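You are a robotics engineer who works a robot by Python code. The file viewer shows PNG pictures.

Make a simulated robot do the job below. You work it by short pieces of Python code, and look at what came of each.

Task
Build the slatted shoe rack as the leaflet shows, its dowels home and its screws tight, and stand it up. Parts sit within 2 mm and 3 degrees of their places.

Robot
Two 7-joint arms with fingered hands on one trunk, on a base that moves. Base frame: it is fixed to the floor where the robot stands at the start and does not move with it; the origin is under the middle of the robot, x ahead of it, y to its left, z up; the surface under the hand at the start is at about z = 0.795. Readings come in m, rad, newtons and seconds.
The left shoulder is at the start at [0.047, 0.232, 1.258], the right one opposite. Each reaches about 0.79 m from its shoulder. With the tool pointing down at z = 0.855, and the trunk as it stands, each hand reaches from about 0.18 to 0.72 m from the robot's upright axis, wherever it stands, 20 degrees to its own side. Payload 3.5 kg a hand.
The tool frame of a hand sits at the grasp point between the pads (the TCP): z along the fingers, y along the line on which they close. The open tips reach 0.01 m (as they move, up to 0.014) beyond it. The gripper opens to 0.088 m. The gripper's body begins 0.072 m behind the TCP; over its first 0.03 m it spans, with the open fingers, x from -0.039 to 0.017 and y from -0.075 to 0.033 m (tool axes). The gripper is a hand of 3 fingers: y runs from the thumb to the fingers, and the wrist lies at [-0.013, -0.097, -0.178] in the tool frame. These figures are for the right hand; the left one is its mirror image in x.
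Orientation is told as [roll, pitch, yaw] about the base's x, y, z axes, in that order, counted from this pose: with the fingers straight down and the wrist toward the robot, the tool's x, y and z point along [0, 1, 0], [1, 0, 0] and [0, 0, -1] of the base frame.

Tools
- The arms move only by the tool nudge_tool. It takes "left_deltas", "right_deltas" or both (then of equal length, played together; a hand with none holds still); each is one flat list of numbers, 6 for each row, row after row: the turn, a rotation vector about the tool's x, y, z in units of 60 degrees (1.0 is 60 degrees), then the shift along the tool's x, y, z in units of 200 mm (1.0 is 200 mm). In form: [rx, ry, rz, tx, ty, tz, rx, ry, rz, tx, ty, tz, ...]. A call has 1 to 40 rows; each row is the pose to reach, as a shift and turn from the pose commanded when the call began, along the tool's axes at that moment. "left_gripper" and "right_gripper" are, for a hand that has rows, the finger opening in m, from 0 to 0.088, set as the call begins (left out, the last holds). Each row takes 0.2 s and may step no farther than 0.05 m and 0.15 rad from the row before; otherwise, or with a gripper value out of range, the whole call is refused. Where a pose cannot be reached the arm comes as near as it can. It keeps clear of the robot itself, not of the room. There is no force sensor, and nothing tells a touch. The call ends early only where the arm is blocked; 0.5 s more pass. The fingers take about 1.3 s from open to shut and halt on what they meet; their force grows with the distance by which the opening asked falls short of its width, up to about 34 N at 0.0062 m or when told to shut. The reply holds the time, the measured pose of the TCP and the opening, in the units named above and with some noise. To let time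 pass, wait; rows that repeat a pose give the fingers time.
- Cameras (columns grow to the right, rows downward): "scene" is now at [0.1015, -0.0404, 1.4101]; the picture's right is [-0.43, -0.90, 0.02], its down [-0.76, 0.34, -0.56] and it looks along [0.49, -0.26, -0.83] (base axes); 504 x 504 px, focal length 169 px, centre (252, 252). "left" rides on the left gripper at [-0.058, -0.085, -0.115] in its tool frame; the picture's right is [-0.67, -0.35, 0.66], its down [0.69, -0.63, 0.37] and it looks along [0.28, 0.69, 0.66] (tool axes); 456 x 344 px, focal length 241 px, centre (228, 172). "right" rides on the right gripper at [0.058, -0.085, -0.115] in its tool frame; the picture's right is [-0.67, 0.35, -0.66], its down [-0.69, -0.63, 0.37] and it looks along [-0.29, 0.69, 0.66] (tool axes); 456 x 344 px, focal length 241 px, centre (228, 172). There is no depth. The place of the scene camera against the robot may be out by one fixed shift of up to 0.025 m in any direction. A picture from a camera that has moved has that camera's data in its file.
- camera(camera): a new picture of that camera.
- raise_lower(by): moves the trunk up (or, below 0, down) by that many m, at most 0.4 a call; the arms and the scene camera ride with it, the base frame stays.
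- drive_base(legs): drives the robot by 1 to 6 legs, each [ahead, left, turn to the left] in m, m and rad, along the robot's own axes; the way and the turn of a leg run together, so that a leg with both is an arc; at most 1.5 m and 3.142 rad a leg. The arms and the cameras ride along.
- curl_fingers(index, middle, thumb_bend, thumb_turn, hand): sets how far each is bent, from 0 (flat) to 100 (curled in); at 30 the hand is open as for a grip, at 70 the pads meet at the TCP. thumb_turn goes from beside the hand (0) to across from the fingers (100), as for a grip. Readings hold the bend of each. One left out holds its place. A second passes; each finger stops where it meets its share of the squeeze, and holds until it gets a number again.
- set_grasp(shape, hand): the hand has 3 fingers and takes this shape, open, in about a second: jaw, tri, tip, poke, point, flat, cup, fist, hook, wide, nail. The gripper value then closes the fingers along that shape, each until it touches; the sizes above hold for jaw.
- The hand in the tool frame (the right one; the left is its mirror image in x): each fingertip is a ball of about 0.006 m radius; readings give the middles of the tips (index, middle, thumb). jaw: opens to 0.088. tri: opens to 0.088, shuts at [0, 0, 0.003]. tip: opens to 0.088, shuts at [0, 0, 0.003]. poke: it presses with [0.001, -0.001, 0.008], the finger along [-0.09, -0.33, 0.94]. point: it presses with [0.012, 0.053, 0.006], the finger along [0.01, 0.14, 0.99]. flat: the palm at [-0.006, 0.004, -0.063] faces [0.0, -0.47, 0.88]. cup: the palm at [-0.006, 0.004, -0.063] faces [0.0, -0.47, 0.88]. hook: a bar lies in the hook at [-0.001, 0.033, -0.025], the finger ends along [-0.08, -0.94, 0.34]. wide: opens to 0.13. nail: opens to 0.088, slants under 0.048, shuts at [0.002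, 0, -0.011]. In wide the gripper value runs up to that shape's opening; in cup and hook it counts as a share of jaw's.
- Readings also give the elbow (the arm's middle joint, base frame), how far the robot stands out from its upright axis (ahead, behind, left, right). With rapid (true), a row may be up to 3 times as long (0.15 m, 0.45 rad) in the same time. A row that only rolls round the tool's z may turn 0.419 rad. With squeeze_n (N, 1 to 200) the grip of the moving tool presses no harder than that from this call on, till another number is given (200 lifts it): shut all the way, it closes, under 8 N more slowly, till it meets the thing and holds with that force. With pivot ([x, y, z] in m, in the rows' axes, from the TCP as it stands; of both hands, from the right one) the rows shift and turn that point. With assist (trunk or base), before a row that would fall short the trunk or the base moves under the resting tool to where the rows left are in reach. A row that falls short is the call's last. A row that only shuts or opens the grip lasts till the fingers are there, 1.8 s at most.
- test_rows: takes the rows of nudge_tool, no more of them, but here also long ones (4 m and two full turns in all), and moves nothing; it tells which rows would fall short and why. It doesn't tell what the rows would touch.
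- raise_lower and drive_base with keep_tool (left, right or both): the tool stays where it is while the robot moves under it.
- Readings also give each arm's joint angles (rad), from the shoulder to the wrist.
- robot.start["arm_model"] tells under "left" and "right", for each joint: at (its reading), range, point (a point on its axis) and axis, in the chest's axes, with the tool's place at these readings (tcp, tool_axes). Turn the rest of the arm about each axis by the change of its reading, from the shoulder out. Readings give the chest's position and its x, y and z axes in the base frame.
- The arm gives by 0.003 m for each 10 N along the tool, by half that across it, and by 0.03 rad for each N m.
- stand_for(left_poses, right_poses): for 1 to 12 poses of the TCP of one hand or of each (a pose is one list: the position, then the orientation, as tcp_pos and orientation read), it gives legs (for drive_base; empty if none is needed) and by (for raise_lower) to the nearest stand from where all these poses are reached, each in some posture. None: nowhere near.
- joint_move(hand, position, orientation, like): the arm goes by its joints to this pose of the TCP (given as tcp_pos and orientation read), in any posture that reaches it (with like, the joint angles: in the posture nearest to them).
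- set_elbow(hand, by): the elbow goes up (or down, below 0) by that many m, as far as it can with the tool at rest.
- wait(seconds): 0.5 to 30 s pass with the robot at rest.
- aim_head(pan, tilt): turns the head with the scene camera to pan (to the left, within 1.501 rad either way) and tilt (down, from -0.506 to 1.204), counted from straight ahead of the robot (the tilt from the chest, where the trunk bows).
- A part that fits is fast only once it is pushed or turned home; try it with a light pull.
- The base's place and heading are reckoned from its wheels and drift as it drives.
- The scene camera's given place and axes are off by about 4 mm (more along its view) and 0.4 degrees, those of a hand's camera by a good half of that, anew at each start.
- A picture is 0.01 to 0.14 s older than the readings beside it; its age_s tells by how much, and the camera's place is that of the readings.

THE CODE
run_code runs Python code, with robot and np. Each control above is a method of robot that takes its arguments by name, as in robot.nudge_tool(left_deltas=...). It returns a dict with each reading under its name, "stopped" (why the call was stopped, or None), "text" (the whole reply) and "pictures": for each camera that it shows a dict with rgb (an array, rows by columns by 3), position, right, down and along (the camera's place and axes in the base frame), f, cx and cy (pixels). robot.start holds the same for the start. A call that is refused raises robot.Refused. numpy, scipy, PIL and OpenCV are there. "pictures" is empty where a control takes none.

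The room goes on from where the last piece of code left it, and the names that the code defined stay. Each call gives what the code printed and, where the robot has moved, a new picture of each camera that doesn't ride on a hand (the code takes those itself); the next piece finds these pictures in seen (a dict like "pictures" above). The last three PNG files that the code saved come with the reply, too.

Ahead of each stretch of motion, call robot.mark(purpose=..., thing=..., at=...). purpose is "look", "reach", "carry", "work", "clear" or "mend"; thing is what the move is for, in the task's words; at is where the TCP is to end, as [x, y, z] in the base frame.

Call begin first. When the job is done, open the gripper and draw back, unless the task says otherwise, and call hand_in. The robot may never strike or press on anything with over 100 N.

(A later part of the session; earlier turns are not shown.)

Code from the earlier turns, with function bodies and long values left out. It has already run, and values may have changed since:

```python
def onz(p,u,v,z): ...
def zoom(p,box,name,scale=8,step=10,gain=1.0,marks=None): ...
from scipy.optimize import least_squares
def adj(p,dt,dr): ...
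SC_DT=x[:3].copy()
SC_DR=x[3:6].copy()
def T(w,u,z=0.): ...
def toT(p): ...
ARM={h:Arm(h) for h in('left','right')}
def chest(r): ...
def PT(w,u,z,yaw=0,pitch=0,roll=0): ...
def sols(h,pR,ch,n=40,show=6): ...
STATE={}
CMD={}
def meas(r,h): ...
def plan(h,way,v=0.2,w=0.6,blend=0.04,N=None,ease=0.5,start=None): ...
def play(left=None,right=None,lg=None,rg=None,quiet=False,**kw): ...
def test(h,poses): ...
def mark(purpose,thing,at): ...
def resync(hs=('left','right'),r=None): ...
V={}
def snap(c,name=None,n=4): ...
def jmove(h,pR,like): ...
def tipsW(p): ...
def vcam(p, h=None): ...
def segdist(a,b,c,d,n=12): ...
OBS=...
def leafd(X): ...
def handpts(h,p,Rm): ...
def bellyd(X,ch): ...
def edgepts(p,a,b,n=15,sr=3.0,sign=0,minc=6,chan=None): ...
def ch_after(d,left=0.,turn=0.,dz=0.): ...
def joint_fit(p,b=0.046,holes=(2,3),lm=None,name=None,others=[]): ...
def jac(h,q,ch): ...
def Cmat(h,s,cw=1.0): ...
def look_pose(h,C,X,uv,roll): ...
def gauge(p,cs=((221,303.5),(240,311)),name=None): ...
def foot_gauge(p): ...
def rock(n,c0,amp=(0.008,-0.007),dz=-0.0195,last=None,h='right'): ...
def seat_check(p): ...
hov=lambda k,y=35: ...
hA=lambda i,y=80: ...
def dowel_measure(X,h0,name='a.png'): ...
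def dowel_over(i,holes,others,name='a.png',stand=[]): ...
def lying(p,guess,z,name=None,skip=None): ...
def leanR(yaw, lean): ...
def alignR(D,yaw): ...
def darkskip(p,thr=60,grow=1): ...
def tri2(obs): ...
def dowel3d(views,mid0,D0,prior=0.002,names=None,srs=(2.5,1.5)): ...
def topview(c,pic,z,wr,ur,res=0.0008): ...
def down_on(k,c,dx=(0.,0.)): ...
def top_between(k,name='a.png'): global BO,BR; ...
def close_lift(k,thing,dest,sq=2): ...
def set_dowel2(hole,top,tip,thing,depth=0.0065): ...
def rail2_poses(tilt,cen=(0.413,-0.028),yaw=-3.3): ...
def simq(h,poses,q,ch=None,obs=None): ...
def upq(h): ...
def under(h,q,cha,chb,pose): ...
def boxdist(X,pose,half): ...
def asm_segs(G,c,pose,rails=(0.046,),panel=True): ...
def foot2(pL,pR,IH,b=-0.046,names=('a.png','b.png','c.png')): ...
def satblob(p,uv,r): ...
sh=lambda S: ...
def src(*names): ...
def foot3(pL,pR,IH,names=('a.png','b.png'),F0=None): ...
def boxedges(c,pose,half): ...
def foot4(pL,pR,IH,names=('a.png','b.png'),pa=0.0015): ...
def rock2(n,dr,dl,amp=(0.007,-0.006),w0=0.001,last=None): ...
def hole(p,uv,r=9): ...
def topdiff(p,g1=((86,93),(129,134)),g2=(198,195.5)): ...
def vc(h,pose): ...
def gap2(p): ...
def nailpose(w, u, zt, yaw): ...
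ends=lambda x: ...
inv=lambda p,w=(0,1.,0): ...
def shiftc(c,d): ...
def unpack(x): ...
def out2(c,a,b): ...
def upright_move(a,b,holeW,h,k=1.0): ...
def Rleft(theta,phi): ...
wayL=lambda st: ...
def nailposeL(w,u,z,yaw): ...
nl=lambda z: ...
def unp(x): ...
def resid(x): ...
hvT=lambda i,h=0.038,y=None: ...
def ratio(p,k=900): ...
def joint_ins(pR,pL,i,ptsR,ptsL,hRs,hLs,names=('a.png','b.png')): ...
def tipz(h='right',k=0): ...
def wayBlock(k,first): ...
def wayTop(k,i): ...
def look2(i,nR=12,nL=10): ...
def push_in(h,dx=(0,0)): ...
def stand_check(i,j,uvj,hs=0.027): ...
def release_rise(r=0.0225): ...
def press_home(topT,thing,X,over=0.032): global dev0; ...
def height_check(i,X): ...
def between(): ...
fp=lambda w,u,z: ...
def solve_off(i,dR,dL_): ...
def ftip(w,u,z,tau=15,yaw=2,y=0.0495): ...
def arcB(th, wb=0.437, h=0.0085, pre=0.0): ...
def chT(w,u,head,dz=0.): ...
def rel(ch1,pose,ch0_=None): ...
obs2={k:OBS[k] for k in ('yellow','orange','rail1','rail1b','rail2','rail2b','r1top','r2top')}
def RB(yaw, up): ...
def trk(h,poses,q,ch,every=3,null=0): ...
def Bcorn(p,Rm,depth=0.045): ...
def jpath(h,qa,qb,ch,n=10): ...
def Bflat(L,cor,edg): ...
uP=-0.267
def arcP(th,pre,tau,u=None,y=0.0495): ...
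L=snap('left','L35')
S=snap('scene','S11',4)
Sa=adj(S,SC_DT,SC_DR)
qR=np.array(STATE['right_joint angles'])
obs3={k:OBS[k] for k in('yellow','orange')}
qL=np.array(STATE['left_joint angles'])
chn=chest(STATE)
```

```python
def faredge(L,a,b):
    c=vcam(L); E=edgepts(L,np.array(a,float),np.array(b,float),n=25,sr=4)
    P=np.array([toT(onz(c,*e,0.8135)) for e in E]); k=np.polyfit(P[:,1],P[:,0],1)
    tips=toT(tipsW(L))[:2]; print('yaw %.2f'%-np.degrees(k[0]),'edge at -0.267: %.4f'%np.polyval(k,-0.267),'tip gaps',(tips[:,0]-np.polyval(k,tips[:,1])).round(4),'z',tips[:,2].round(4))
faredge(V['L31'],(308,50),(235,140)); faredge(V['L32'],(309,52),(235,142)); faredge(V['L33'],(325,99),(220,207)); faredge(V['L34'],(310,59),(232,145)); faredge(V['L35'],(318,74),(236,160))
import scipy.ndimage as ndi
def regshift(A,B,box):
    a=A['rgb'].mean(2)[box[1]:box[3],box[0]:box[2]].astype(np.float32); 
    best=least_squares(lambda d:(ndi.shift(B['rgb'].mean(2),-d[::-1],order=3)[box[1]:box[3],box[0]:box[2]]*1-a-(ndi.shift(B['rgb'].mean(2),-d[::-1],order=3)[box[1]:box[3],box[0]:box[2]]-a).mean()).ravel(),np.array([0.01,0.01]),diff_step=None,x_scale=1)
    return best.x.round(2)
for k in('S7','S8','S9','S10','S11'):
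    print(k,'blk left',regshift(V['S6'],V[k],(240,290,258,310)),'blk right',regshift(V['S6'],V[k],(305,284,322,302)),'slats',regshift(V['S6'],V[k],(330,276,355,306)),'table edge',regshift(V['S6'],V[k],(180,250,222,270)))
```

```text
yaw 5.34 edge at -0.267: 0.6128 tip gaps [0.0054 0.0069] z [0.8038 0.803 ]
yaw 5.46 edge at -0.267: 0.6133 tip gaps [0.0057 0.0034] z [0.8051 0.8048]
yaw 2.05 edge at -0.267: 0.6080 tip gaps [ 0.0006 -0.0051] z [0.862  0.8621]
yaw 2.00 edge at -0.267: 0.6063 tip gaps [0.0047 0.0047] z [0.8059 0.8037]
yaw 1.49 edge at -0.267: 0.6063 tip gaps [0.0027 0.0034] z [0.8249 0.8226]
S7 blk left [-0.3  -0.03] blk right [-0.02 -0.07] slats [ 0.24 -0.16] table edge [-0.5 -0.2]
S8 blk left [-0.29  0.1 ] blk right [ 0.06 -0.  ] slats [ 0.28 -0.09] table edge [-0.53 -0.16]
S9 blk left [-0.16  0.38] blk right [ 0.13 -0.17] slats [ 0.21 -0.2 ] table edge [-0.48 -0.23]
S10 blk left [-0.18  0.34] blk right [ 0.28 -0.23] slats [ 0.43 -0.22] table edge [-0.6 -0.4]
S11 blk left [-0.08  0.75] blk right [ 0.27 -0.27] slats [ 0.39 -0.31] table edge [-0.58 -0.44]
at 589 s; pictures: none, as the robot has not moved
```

```python
back=0.07; chb=ch_after(-back); stR=rel(chb,CMD['right'])
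qLb=under('left',qL,chest(STATE),chb,CMD['left']); print(qLb.round(2))
for yaw,up in ((-45,30),(-45,45),(-60,35),(-30,35)):
    Rs=RB(yaw,up); tgt=(T(0.352,-0.258,0.828),Rs)
    way=[PT(0.53,-0.215,0.885,-10,8),(T(0.43,-0.165,0.885),RB(yaw*0.6,up*0.3)),(T(0.345,-0.19,0.865),RB(yaw,up*0.8)),(T(0.338,-0.245,0.835),Rs),tgt]
    q,w_,el=simq('left',plan('left',way),qLb,chb,obs=obs2); print(yaw,up,q.round(2),el,{k:v for k,v in w_.items() if k in('e','m') or v<0.06})
qq=qR; st=stR
for way in [[PT(0.46,-0.48,1.12,10,5),PT(0.56,-0.33,1.02,3,12),ftip(0.625,-0.275,0.86,15,1),ftip(0.615,-0.275,0.8045,15,1)],[arcP(t,0.005,15+t/6,-0.275) for t in range(0,91,10)]]:
    qq,w_,el=simq('right',plan('right',way,start=st,v=0.1),qq,chb,obs3); st=way[-1]; print(qq.round(2),el,w_)
```

```text
[ 1.77  0.19 -1.73  0.94  1.8  -1.23  1.57]
-45 30 [ 1.44  0.56 -1.9   2.19  0.09 -1.42  2.28] [0.35 0.11 1.06] {'e': 0.0, 'm': 0.116, 'yellow': 0.012, 'orange': 0.056, 'rail1': -0.031, 'rail1b': -0.005, 'rail2': 0.046, 'r1top': -0.03, 'r2top': 0.044, 'leaf': 0.058}
-45 45 [ 1.3   0.55 -1.96  2.12 -0.29 -1.53  2.42] [0.33 0.12 1.02] {'e': 0.0, 'm': 0.114, 'yellow': 0.016, 'orange': 0.056, 'rail1': -0.042, 'rail1b': -0.006, 'rail2': 0.048, 'r1top': -0.043, 'r2top': 0.048, 'leaf': 0.058}
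-60 35 [ 1.23  0.72 -1.72  2.14 -0.31 -0.86  1.95] [0.32 0.17 1.03] {'e': 0.0, 'm': 0.159, 'yellow': 0.016, 'orange': 0.056, 'rail1': -0.025, 'rail1b': 0.014, 'r1top': -0.025, 'leaf': 0.059}
-30 35 [ 1.51  0.34 -2.01  2.15  0.41 -2.01  2.75] [0.36 0.04 1.06] {'e': 0.0, 'm': 0.116, 'yellow': 0.016, 'orange': 0.056, 'rail1': 0.026, 'rail1b': 0.034, 'r1top': 0.027, 'leaf': 0.057, 'body': 0.058}
[ 1.75  0.63 -1.89  1.35  1.67 -0.98  1.49] [ 0.36 -0.48  1.16] {'e': 0.0, 'm': 0.218, 'yellow': 0.054, 'orange': 0.019, 'slats': 0.186, 'leaf': 0.093, 'body': 0.22}
[ 2.16  0.94 -1.83  1.91  2.25 -1.35  1.65] [ 0.31 -0.53  1.29] {'e': 0.0, 'm': 0.603, 'yellow': -0.004, 'orange': 0.018, 'slats': 0.187, 'leaf': 0.095, 'body': 0.249}
at 589 s; pictures: none, as the robot has not moved
```

```python
def jsim(h,qa,qb,ch,obs,n=10,pr=True):
    worst={}
    for t in np.linspace(0,1,n+1):
        q=qa+(qb-qa)*t; p_,Rm,P_,_=ARM[h].fk(q,ch); hp=handpts(h,p_,Rm)
        caps=[(P_[1],P_[3],0.06),(P_[3],P_[5],0.05)]+[(a,a,r_) for a,r_ in hp]
        dd={k:min(segdist(a,b,o[0],o[1])-r_-o[2] for a,b,r_ in caps) for k,o in obs.items()}; dd['body']=min(bellyd(a,ch)-r_ for a,r_ in hp); dd['leaf']=min(leafd(a)-r_ for a,r_ in hp)
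        for k,v in dd.items(): worst[k]=min(worst.get(k,9),round(float(v),3))
        if pr: print('  %.1f'%t,toT(p_).round(3),'z',toT(Rm[:,2]).round(2),'elb',toT(P_[3]).round(2),'wr',toT(P_[5]).round(2))
    return worst
Rs=RB(55,50)
for back in (0.,0.05):
    chb=ch_after(-back); print('back',back)
    pre=(T(0.30,-0.42,0.93),Rs)
    o_=sols('right',pre,chb,n=40,show=0)
    for q0 in o_[:6]:
        q,w_,el=simq('right',plan('right',[(T(0.325,-0.32,0.85),Rs),(T(0.352,-0.275,0.828),Rs)],start=pre),q0,chb,obs3)
        print(q0.round(2),'->',q.round(2),el,w_); print('      jpath',jsim('right',qR,q0,chb,obs3,pr=False))
```

```text
back 0.0
[-0.65  0.51  0.41  2.47 -1.32  1.14  1.5 ] -> [-0.39  0.32 -0.23  2.28 -1.78  0.82  1.56] [-0.03 -0.52  0.87] {'e': 0.0, 'm': 0.038, 'yellow': 0.017, 'orange': 0.027, 'slats': 0.087, 'leaf': 0.203, 'body': 0.036}
      jpath {'yellow': 0.07, 'orange': 0.007, 'slats': 0.125, 'body': 0.151, 'leaf': 0.207}
[-0.58  0.37  0.47  2.48  2.41 -1.31 -0.87] -> [-0.44 -0.03 -0.05  2.27  1.79 -1.26 -1.05] [-0.04 -0.42  0.86] {'e': 0.0, 'm': 0.035, 'yellow': 0.017, 'orange': 0.027, 'slats': 0.087, 'leaf': 0.203, 'body': 0.036}
      jpath {'yellow': 0.026, 'orange': -0.02, 'slats': 0.125, 'body': 0.129, 'leaf': 0.283}
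back 0.05
[-0.68  1.43  0.09  2.38  0.22  0.57  0.42] -> [ 0.06  0.92 -0.71  2.2   0.14  0.09  0.38] [ 0.07 -0.66  0.93] {'e': 0.0, 'm': 0.126, 'yellow': 0.017, 'orange': 0.027, 'slats': 0.087, 'leaf': 0.203, 'body': 0.078}
      jpath {'yellow': 0.082, 'orange': -0.013, 'slats': 0.103, 'body': 0.176, 'leaf': 0.297}
[-0.59  1.02  0.21  2.39 -0.73  0.63  1.3 ] -> [-0.01  0.84 -0.61  2.19 -0.93  0.14  1.39] [ 0.05 -0.65  0.91] {'e': 0.0, 'm': 0.123, 'yellow': 0.017, 'orange': 0.027, 'slats': 0.087, 'leaf': 0.203, 'body': 0.078}
      jpath {'yellow': 0.047, 'orange': -0.03, 'slats': 0.125, 'body': 0.176, 'leaf': 0.252}
[-0.43  0.52  0.38  2.4  -1.45  1.13  1.67] -> [-0.23  0.29 -0.19  2.18 -1.85  0.85  1.66] [-0.03 -0.51  0.85] {'e': 0.0, 'm': 0.114, 'yellow': 0.017, 'orange': 0.027, 'slats': 0.087, 'leaf': 0.203, 'body': 0.078}
      jpath {'yellow': 0.075, 'orange': 0.023, 'slats': 0.125, 'body': 0.168, 'leaf': 0.247}
[-0.39  0.41  0.42  2.4   2.28 -1.27 -0.76] -> [-0.26  0.02 -0.03  2.18  1.74 -1.2  -0.97] [-0.04 -0.43  0.84] {'e': 0.0, 'm': 0.112, 'yellow': 0.017, 'orange': 0.027, 'slats': 0.087, 'leaf': 0.203, 'body': 0.078}
      jpath {'yellow': 0.046, 'orange': 0.007, 'slats': 0.125, 'body': 0.165, 'leaf': 0.303}
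[ 0.38  1.91 -1.24  2.44  0.74  0.98 -0.33] -> [ 0.45  1.15 -1.19  2.21  1.34  0.49 -0.87] [ 0.15 -0.69  0.99] {'e': 0.0, 'm': 0.077, 'yellow': 0.017, 'orange': 0.027, 'slats': 0.087, 'leaf': 0.203, 'body': 0.078}
      jpath {'yellow': 0.127, 'orange': 0.033, 'slats': 0.089, 'body': 0.176, 'leaf': 0.35}
[ 2.91  1.96  2.47  2.33  0.63  0.97 -0.29] -> [ 2.95  2.55  2.46  2.15 -0.12  0.22  0.55] [ 0.03 -0.69  1.04] {'e': 0.163, 'm': 0.02, 'yellow': 0.017, 'orange': 0.027, 'slats': 0.089, 'leaf': 0.203, 'body': 0.078}
      jpath {'yellow': 0.137, 'orange': 0.069, 'slats': 0.125, 'body': 0.072, 'leaf': 0.363}
at 589 s; pictures: none, as the robot has not moved
```

```python
resync(['right'])
tgt=(T(0.352,-0.275,0.828),Rs)
way=[(T(0.42,-0.64,1.0),RB(20,20)),(T(0.36,-0.62,0.89),RB(35,45)),(T(0.31,-0.45,0.865),RB(50,50)),(T(0.325,-0.32,0.845),Rs),tgt]
P=plan('right',way,v=0.22); print(len(P)); test('right',P)
q=trk('right',P,qR,chn,2,0.1)
pre0=(T(0.33,-0.60,0.90),Rs)
o_=sols('right',pre0,chn,n=40,show=0)
for q0 in o_[:6]:
    q,w_,el=simq('right',plan('right',way[2:],start=pre0),q0,chn,obs3)
    print(q0.round(2),'->',q.round(2),el,w_); print('      jpath',jsim('right',qR,q0,chn,obs3,pr=False))
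```

```text
18
right hand would fall short: row 7, 8, 9, 10, 11, 12, 13, 14, 15, 16, 17, 18 (row 7: joint 2, 5 at its end (1 is at the shoulder); short by 0.023 m and 0.087 rad; another posture of the arm reaches the last pose; with assist the robot looks for a place from which the rows are in reach)
right fingertips at the last pose, as now bent (base frame): [[0.26, -0.352, 0.835], [0.269, -0.366, 0.835], [0.251, -0.37, 0.817]]
   0 [ 0.401 -0.572  1.122] e0.000 [ 2.12  2.29 -1.51  2.31  2.25 -1.44  0.72] m0.20 elb [ 0.05 -0.71  1.2 ] wr [ 0.3 -0.6  1.3]
   2 [ 0.41  -0.605  1.063] e0.000 [ 1.9   2.45 -1.67  2.32  2.11 -0.91  0.2 ] m0.12 elb [ 0.01 -0.69  1.2 ] wr [ 0.29 -0.65  1.22]
   4 [ 0.412 -0.635  0.991] e0.000 [ 2.01  2.54 -2.12  2.21  2.34 -0.56 -0.63] m0.03 elb [-0.01 -0.69  1.17] wr [ 0.27 -0.71  1.12]
   6 [ 0.386 -0.629  0.937] e0.054 [ 2.16  2.55 -2.46  2.09  2.84 -0.66 -1.43] m0.02 elb [-0.01 -0.69  1.14] wr [ 0.26 -0.72  1.04]
   8 [ 0.354 -0.598  0.889] e0.176 [ 2.35  2.55 -2.55  1.98  2.84 -0.95 -1.68] m0.02 elb [ 0.01 -0.7   1.11] wr [ 0.29 -0.73  1.04]
   10 [ 0.329 -0.515  0.875] e0.228 [ 2.3   2.55 -2.55  2.18  2.84 -0.86 -1.91] m0.02 elb [ 0.01 -0.7   1.12] wr [ 0.28 -0.68  1.04]
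   12 [ 0.313 -0.429  0.862] e0.299 [ 2.29  2.55 -2.55  2.41  2.84 -0.65 -2.2 ] m0.02 elb [ 0.01 -0.7   1.12] wr [ 0.28 -0.62  1.06]
   14 [ 0.323 -0.343  0.848] e0.375 [ 2.39  2.55 -2.55  2.49  2.84 -0.3  -2.33] m0.02 elb [ 0.02 -0.7   1.11] wr [ 0.28 -0.59  1.08]
   16 [ 0.348 -0.282  0.831] e0.459 [ 2.53  2.55 -2.55  2.49  2.84 -0.03 -2.35] m0.02 elb [ 0.03 -0.7   1.09] wr [ 0.3  -0.59  1.11]
   17 [ 0.352 -0.275  0.828] e0.474 [ 2.55  2.55 -2.55  2.49  2.63  0.01 -2.16] m0.02 elb [ 0.04 -0.7   1.09] wr [ 0.3  -0.58  1.11]
[ 0.09  1.94 -1.17  1.84 -1.9  -1.68 -2.34] -> [-0.09  0.94 -0.71  2.29 -2.79 -0.11 -2.98] [ 0.08 -0.66  0.94] {'e': 0.008, 'm': 0.02, 'yellow': 0.017, 'orange': 0.027, 'slats': 0.053, 'leaf': 0.203, 'body': 0.036}
      jpath {'yellow': 0.268, 'orange': 0.194, 'slats': 0.088, 'body': 0.217, 'leaf': 0.471}
[ 0.09  1.94 -1.17  1.84  0.22  1.68 -0.21] -> [ 0.22  1.14 -1.1   2.31  1.28  0.44 -0.94] [ 0.15 -0.69  0.98] {'e': 0.0, 'm': 0.129, 'yellow': 0.017, 'orange': 0.027, 'slats': 0.053, 'leaf': 0.203, 'body': 0.036}
      jpath {'yellow': 0.268, 'orange': 0.182, 'slats': 0.082, 'body': 0.217, 'leaf': 0.457}
[-0.55  0.84  0.54  1.81 -1.    1.52  1.04] -> [-0.35  0.49 -0.32  2.28 -1.64  0.61  1.6 ] [-0.01 -0.56  0.88] {'e': 0.0, 'm': 0.164, 'yellow': 0.017, 'orange': 0.027, 'slats': 0.053, 'leaf': 0.203, 'body': 0.036}
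      jpath {'yellow': 0.195, 'orange': 0.104, 'slats': 0.088, 'body': 0.217, 'leaf': 0.268}
[-0.94  1.59  0.17  1.78 -2.34 -1.43 -2.12] -> [-0.09  0.94 -0.71  2.29 -2.79 -0.11 -2.98] [ 0.08 -0.66  0.94] {'e': 0.0, 'm': 0.02, 'yellow': 0.017, 'orange': 0.027, 'slats': 0.053, 'leaf': 0.203, 'body': 0.036}
      jpath {'yellow': 0.267, 'orange': 0.167, 'slats': 0.088, 'body': 0.217, 'leaf': 0.456}
[ 2.81  1.93  2.38  1.72  0.14  1.69 -0.21] -> [ 2.95  2.55  2.35  2.21  0.4   0.28 -0.1 ] [ 0.08 -0.69  1.04] {'e': 0.111, 'm': 0.02, 'yellow': 0.017, 'orange': 0.027, 'slats': 0.053, 'leaf': 0.203, 'body': 0.036}
      jpath {'yellow': 0.276, 'orange': 0.194, 'slats': 0.088, 'body': 0.207, 'leaf': 0.471}
at 589 s; pictures: scene
```

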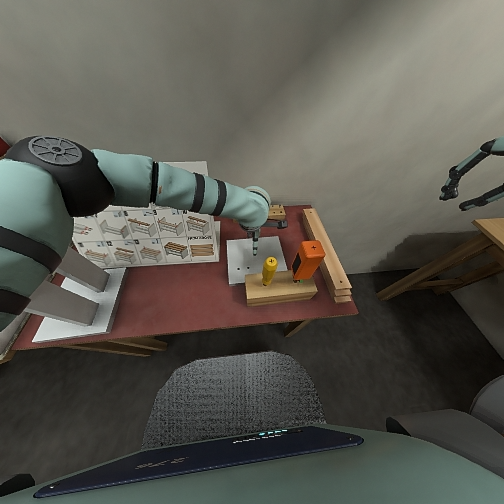

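```python
pre0=(T(0.32,-0.55,0.90),Rs)
q0,e=ARM['right'].ik(*pre0,chn,np.array([0.09,1.8,-1.0,2.0,0.22,1.4,-0.1])); print(q0.round(2),e)
print(jsim('right',qR,q0,chn,obs3))
mark('reach','tool block, to steady it',tgt[0])
r=jmove('right',pre0,q0)
way=[(T(0.31,-0.44,0.865),Rs),(T(0.325,-0.32,0.845),Rs),(T(0.338,-0.28,0.832),Rs)]
P=plan('right',way,v=0.15); test('right',P); print(simq('right',P,np.array(STATE['right_joint angles']),obs=obs3))
```

```text
[-0.05  1.97 -1.05  2.03  0.33  1.54 -0.29] 0.00011620921053789025
  0.0 [ 0.398 -0.565  1.133] z [ 0.01  0.   -1.  ] elb [ 0.07 -0.72  1.19] wr [ 0.3  -0.6   1.31]
  0.1 [ 0.437 -0.575  1.115] z [ 0.09  0.02 -1.  ] elb [ 0.07 -0.71  1.21] wr [ 0.33 -0.61  1.28]
  0.2 [ 0.471 -0.587  1.093] z [ 0.19  0.   -0.98] elb [ 0.08 -0.71  1.23] wr [ 0.35 -0.62  1.25]
  0.3 [ 0.498 -0.598  1.068] z [ 0.28 -0.02 -0.96] elb [ 0.08 -0.71  1.24] wr [ 0.36 -0.63  1.21]
  0.4 [ 0.515 -0.604  1.04 ] z [ 0.38 -0.03 -0.93] elb [ 0.1  -0.71  1.25] wr [ 0.37 -0.64  1.17]
  0.5 [ 0.518 -0.603  1.008] z [ 0.46 -0.01 -0.89] elb [ 0.11 -0.71  1.25] wr [ 0.36 -0.66  1.13]
  0.6 [ 0.506 -0.595  0.975] z [ 0.51  0.06 -0.86] elb [ 0.12 -0.71  1.25] wr [ 0.35 -0.67  1.09]
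  0.7 [ 0.478 -0.582  0.943] z [ 0.54  0.18 -0.82] elb [ 0.13 -0.71  1.25] wr [ 0.33 -0.68  1.04]
  0.8 [ 0.435 -0.568  0.918] z [ 0.53  0.32 -0.78] elb [ 0.14 -0.71  1.24] wr [ 0.3 -0.7  1. ]
  0.9 [ 0.38  -0.556  0.903] z [ 0.49  0.48 -0.73] elb [ 0.14 -0.72  1.23] wr [ 0.26 -0.71  0.97]
  1.0 [ 0.32 -0.55  0.9 ] z [ 0.44  0.63 -0.64] elb [ 0.14 -0.72  1.22] wr [ 0.22 -0.72  0.94]
{'yellow': 0.235, 'orange': 0.137, 'slats': 0.051, 'body': 0.217, 'leaf': 0.422}
right t=593.1 T [ 0.3213 -0.5498  0.9002] rpy [  0.1 -50.1  54.8] dev mm [1.3 0.2 0.2] deg [ 0.1   0.02 -0.1 ] grip 0.0135 elb [ 0.14 -0.72  1.22] q [ 0.08  1.96 -1.18  2.04  0.32  1.53 -0.29] 
every row is in reach
right fingertips at the last pose, as now bent (base frame): [[0.245, -0.354, 0.839], [0.255, -0.366, 0.84], [0.236, -0.371, 0.821]]
(array([ 0.15309332,  1.15933455, -1.06741271,  2.33398055,  1.21542266,
        0.43500229, -0.91318205]), {'e': 0.0, 'm': 0.139, 'yellow': 0.031, 'orange': 0.037, 'slats': 0.058, 'leaf': 0.218, 'body': 0.029}, array([ 0.14, -0.7 ,  0.98]))
at 593 s; pictures: scene
```

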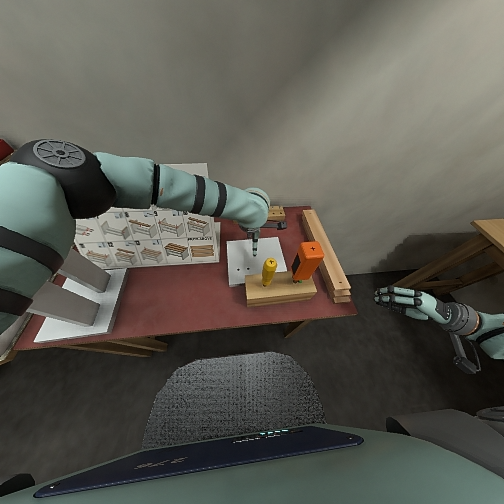

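```python
PL=plan('left',[ftip(0.621,uP,0.825,15,0.5),ftip(0.620,uP,0.803,15,0.5)],N=len(P),blend=0.01)
r=play(left=PL,right=P,squeeze_n=200)
R_=snap('right','R59'); zoom(R_,(0,0,456,344),'b.png',3,50,1.2); print(toT(tipsW(R_)).round(4))
S=snap('scene','S12',4); zoom(S,(210,215,380,345),'a.png',6,10,1.1)
```

```text
left t=596.0 T [ 0.5729 -0.2667  0.8176] rpy [ 0.3 15.1  0.8] dev mm [-0.   0.7 -1.1] deg [0.28 0.07 0.27] grip 0.0869 elb [ 0.43 -0.02  1.15] q [ 1.8   0.26 -1.81  1.27  1.69 -1.2   1.88] 
right t=596.0 T [ 0.3384 -0.2788  0.8332] rpy [  0.1 -50.1  54.8] dev mm [0.4 1.2 1.2] deg [ 0.1   0.02 -0.1 ] grip 0.0135 elb [ 0.13 -0.7   0.98] q [ 0.15  1.15 -1.07  2.34  1.23  0.44 -0.93] 
[[ 0.3388 -0.2651  0.8394]
 [ 0.351  -0.2754  0.8415]
 [ 0.334  -0.2841  0.8219]]
at 596 s; pictures: scene, b.png, a.png
```

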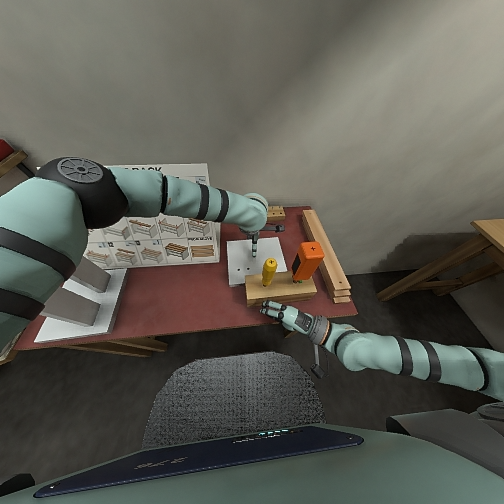

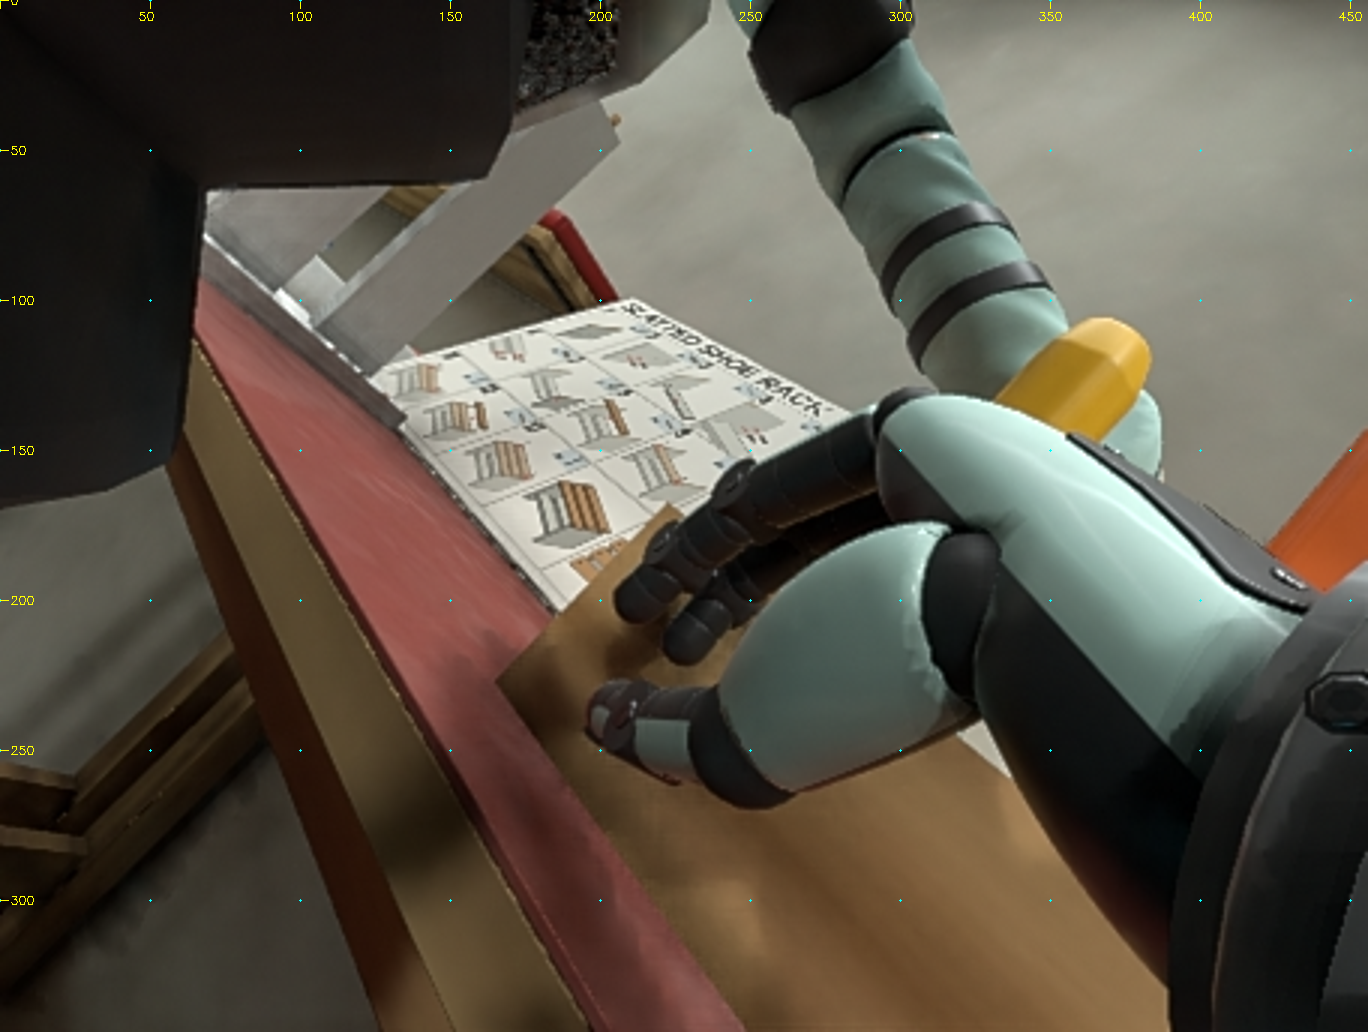

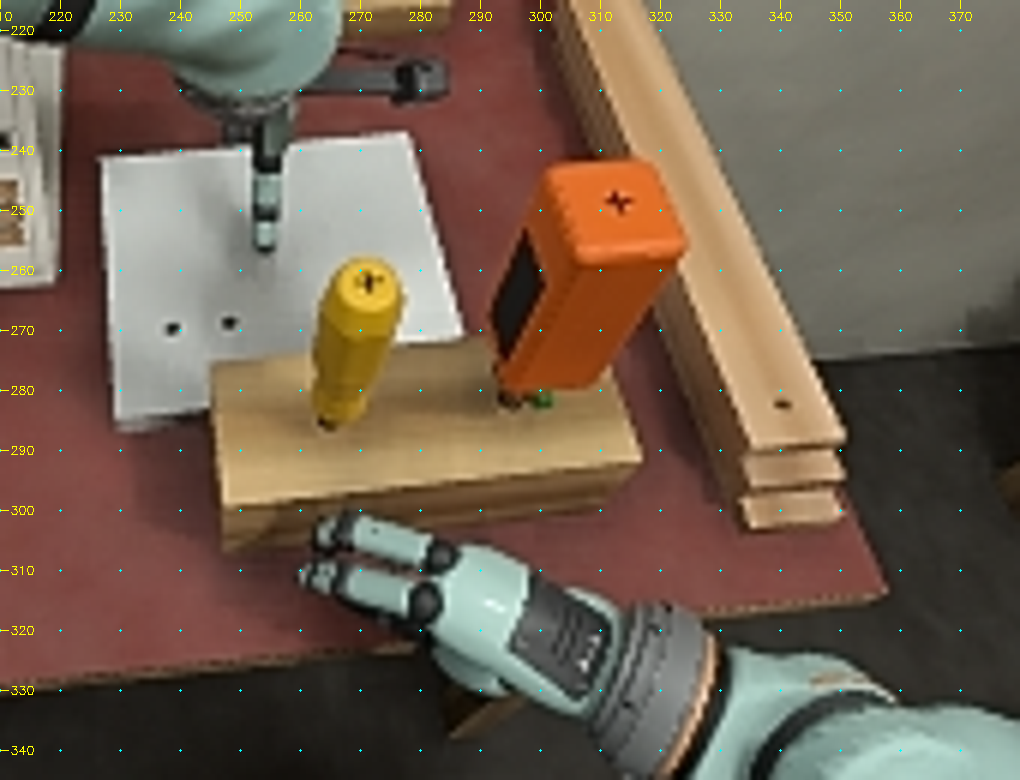

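```python
tL0=np.array(STATE['left_fingertips']); tR0=np.array(STATE['right_fingertips'])
dL0=toT(meas(STATE,'left')[0]-CMD['left'][0]); dR0=toT(meas(STATE,'right')[0]-CMD['right'][0])
mark('work','second side panel',ftip(0.446,-0.268,0.972,30)[0])
PR=plan('right',[(T(0.3465,-0.278,0.825),Rs)],N=4); PR+=[PR[-1]]*2
PL=plan('left',[ftip(0.606,uP,0.8035,15,0.5)],N=6)
r=play(left=PL,right=PR)
def defl():
    print('L tips',((np.array(STATE['left_fingertips'])-tL0)*1e3).round(1).tolist(),'dev',((toT(meas(STATE,'left')[0]-CMD['left'][0])-dL0)*1e3).round(1))
    print('R tips',((np.array(STATE['right_fingertips'])-tR0)*1e3).round(1).tolist(),'dev',((toT(meas(STATE,'right')[0]-CMD['right'][0])-dR0)*1e3).round(1))
defl()
L=snap('left','L36'); faredge(L,(310,59),(232,145)); zoom(L,(150,20,400,250),'a.png',4,50,1.2)
R_=snap('right','R60'); zoom(R_,(120,130,330,300),'b.png',5,50,1.6)
```

```text
left t=597.6 T [ 0.5595 -0.2675  0.8193] rpy [ 0.2 15.1  0.7] dev mm [ 0.5 -0.1  0.1] deg [0.22 0.07 0.11] grip 0.0881 elb [ 0.43 -0.01  1.15] q [ 1.81  0.27 -1.82  1.34  1.67 -1.2   1.94] 
right t=597.6 T [ 0.3473 -0.2797  0.8259] rpy [ -0.  -50.2  54.9] dev mm [ 0.8 -1.7  0.9] deg [ 0.2  -0.14 -0.13] grip 0.0139 elb [ 0.14 -0.69  0.98] q [ 0.18  1.13 -1.08  2.3   1.2   0.44 -0.9 ] 
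L tips [[-1.1, 1.4, -0.5], [-0.9, 1.6, -1.6], [0.0, 0.0, 0.0]] dev [ 0.5 -0.8  1.2]
R tips [[0.0, 0.0, 0.0], [1.3, -0.6, 0.9], [0.0, 0.0, 0.0]] dev [ 0.4 -2.8 -0.3]
yaw 1.16 edge at -0.267: 0.6053 tip gaps [0.0036 0.0036] z [0.8047 0.8037]
at 598 s; pictures: scene, a.png, b.png
```

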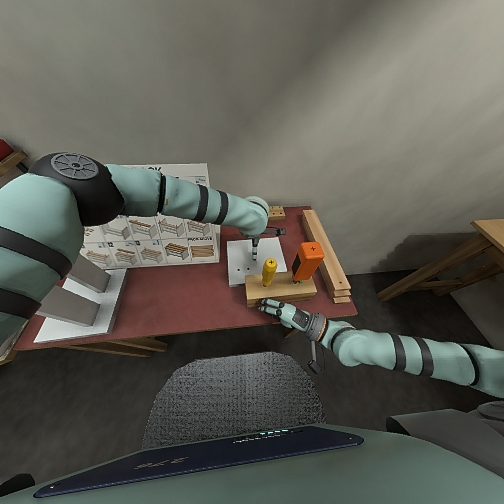

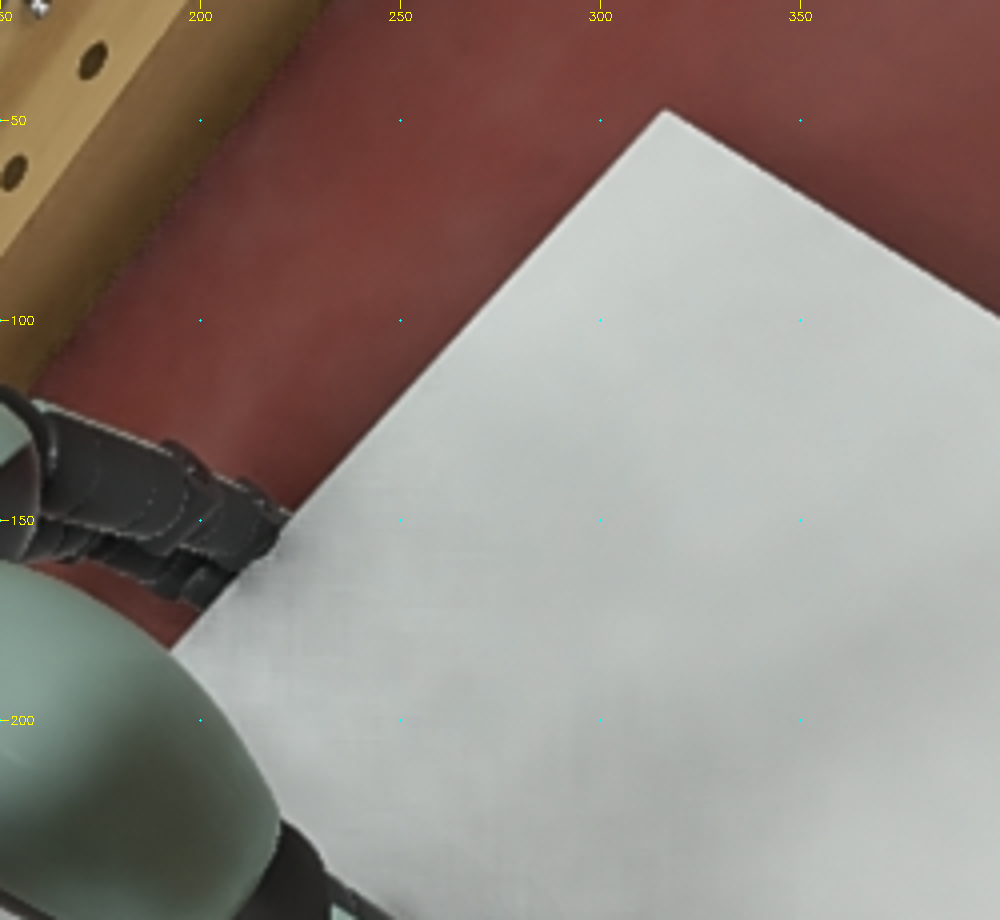

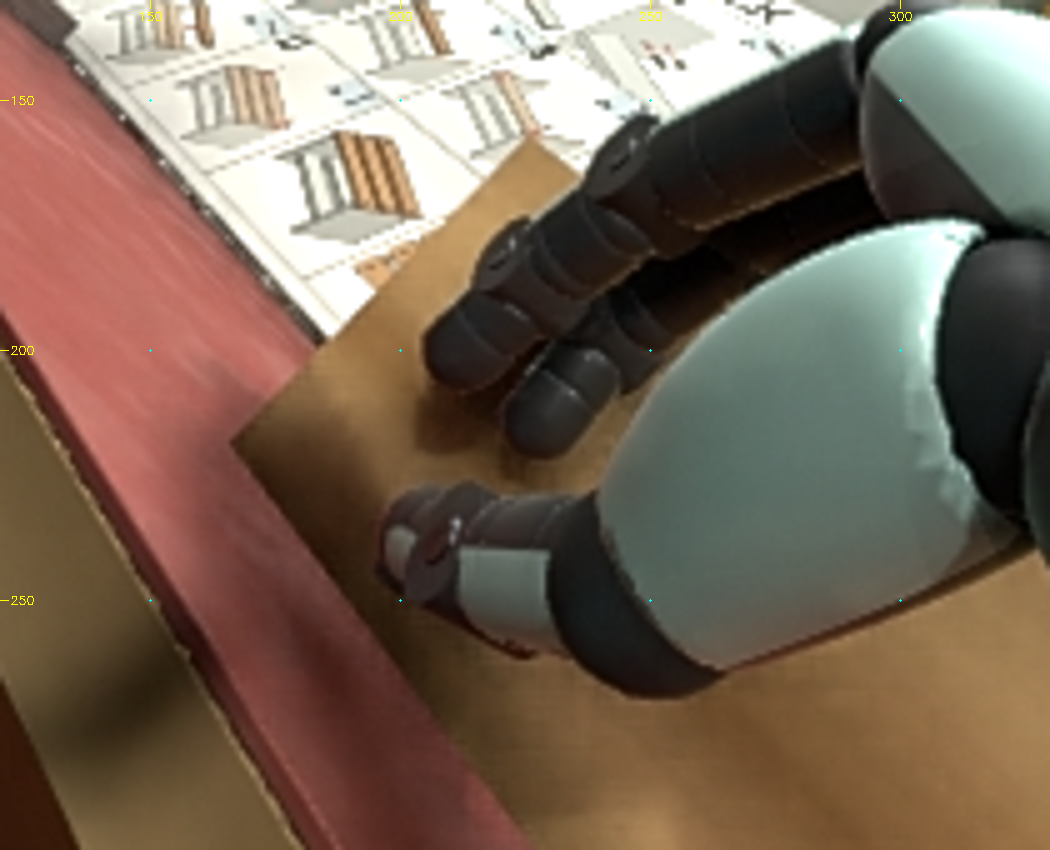

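```python
PL=plan('left',[ftip(0.6035,uP,0.8035,15,0.5)],N=2); PL+=plan('left',[ftip(0.6032,uP,0.8125,15,0.5)],N=3,start=PL[-1])
PR=plan('right',[(T(0.348,-0.278,0.825),Rs)],N=2); PR+=[PR[-1]]*3
r=play(left=PL,right=PR); defl()
L=snap('left','L37'); faredge(L,(310,59),(232,145)); zoom(L,(150,20,400,250),'a.png',4,50,1.2)
S=snap('scene','S13',4); zoom(S,(210,215,380,345),'b.png',6,10,1.1)
```

```text
left t=599.1 T [ 0.5598 -0.266   0.827 ] rpy [ 0.3 14.9  1. ] dev mm [ 3.7  1.4 -1.2] deg [ 0.28 -0.1   0.38] grip 0.0852 elb [ 0.43 -0.01  1.16] q [ 1.83  0.28 -1.82  1.36  1.68 -1.22  1.95] 
right t=599.1 T [ 0.3473 -0.2795  0.8263] rpy [ -0.2 -50.3  55.1] dev mm [-0.7 -1.5  1.3] deg [ 0.17 -0.3  -0.07] grip 0.0131 elb [ 0.14 -0.69  0.98] q [ 0.18  1.13 -1.08  2.3   1.2   0.44 -0.9 ] 
L tips [[-1.1, -0.1, 1.0], [-0.9, 0.8, -1.2], [0.0, 0.0, 0.0]] dev [ 3.7  0.7 -0.1]
R tips [[0.0, 0.0, 0.0], [0.6, -2.4, 0.6], [0.0, 0.0, 0.0]] dev [-1.1 -2.6  0.1]
yaw 1.43 edge at -0.267: 0.6099 tip gaps [-0.0024 -0.0015] z [0.8115 0.8113]
at 599 s; pictures: scene, a.png, b.png
```

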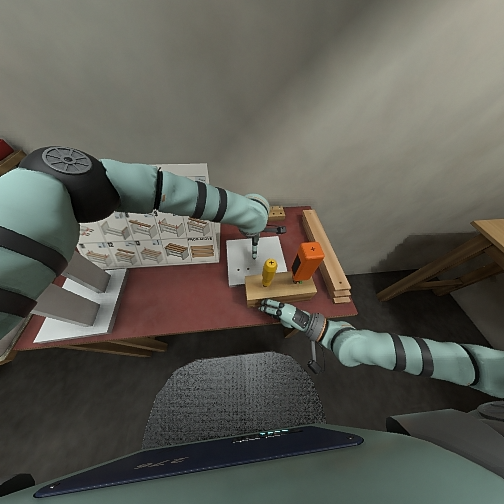

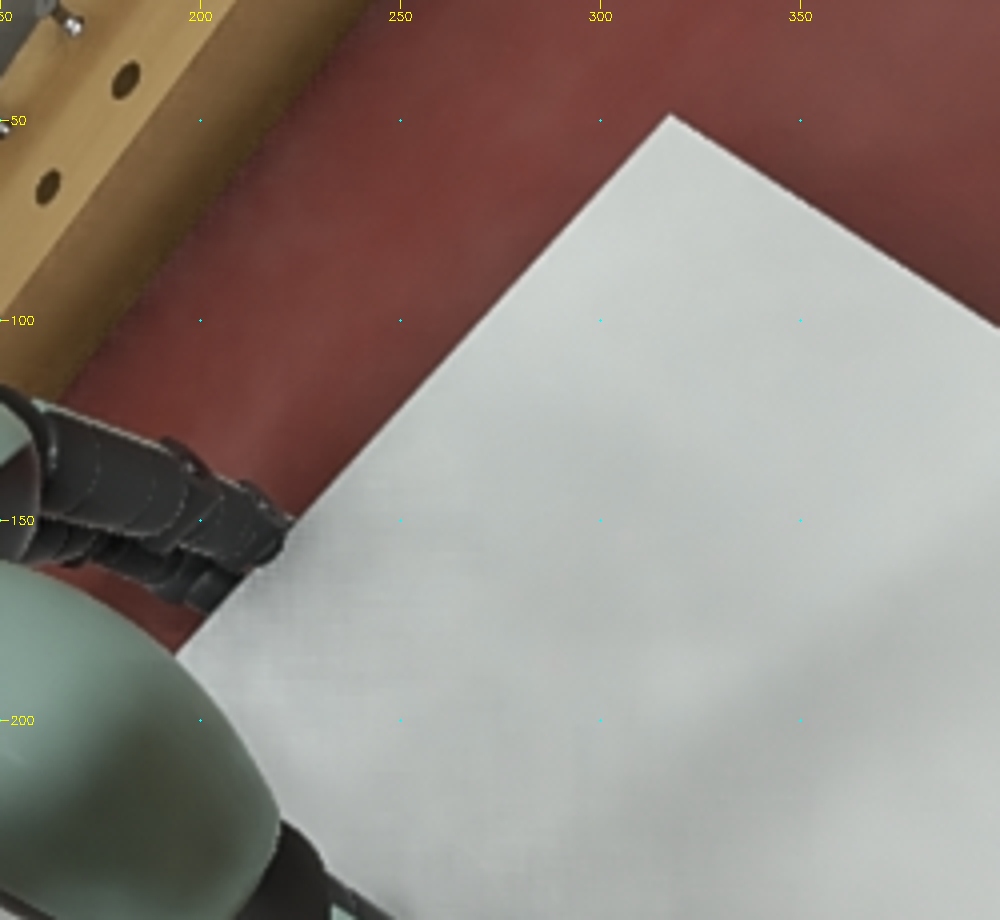

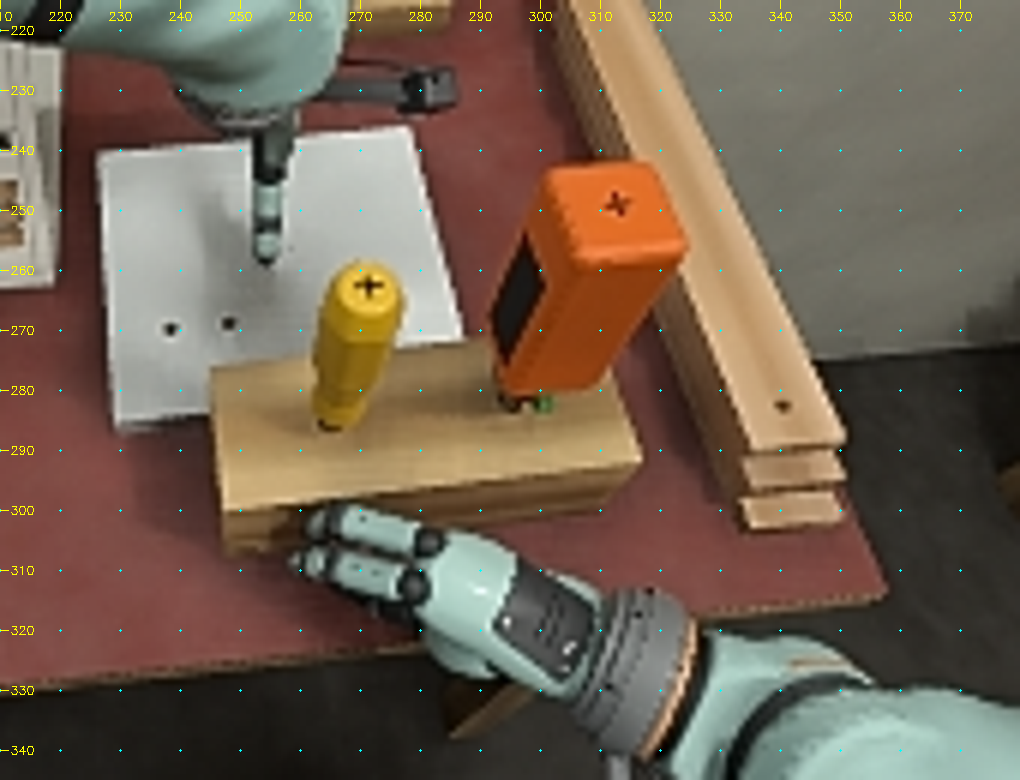

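```python
def arcQ(th,pre=0.007,u=None):
    tau=15+15*min(1,th/75); t=np.radians(th); piv=np.array([0.434+0.018*np.sin(t),0.7955]); hh=0.009-0.006*np.radians(th-(tau-15))
    a=piv+np.array([np.cos(t),np.sin(t)])*(0.176-pre)+np.array([-np.sin(t),np.cos(t)])*hh
    return ftip(a[0],uP-0.003*(1-np.cos(t)) if u is None else u,a[1],tau,0.5)
print(toT(arcQ(3)[0]),toT(CMD['left'][0]))
P=plan('left',[arcQ(t) for t in range(8,51,6)],v=0.06,blend=0.01)
r=play(left=P); defl()
L=snap('left','L38'); zoom(L,(0,0,456,344),'a.png',3,50,1.1)
S=snap('scene','S14',4); zoom(S,(190,185,380,345),'b.png',6,10,1.1)
```

```text
[ 0.55638457 -0.26741312  0.82928248] [ 0.55616492 -0.26741047  0.82820932]
left t=602.4 T [ 0.512  -0.2678  0.9539] rpy [ 0.2 24.1  0.7] dev mm [2.8 0.6 2.2] deg [ 0.17 -0.93  0.16] grip 0.0851 elb [0.42 0.01 1.24] q [ 2.04  0.43 -1.67  1.52  2.11 -1.44  1.91] 
L tips [[0.3, -5.6, 3.2], [-1.1, -1.2, -0.8], [0.0, 0.0, 0.0]] dev [ 2.9 -0.   3.3]
R tips [[0.0, 0.0, 0.0], [1.1, 0.5, 1.7], [0.0, 0.0, 0.0]] dev [-3.4 -2.1 -1.2]
at 602 s; pictures: scene, a.png, b.png
```

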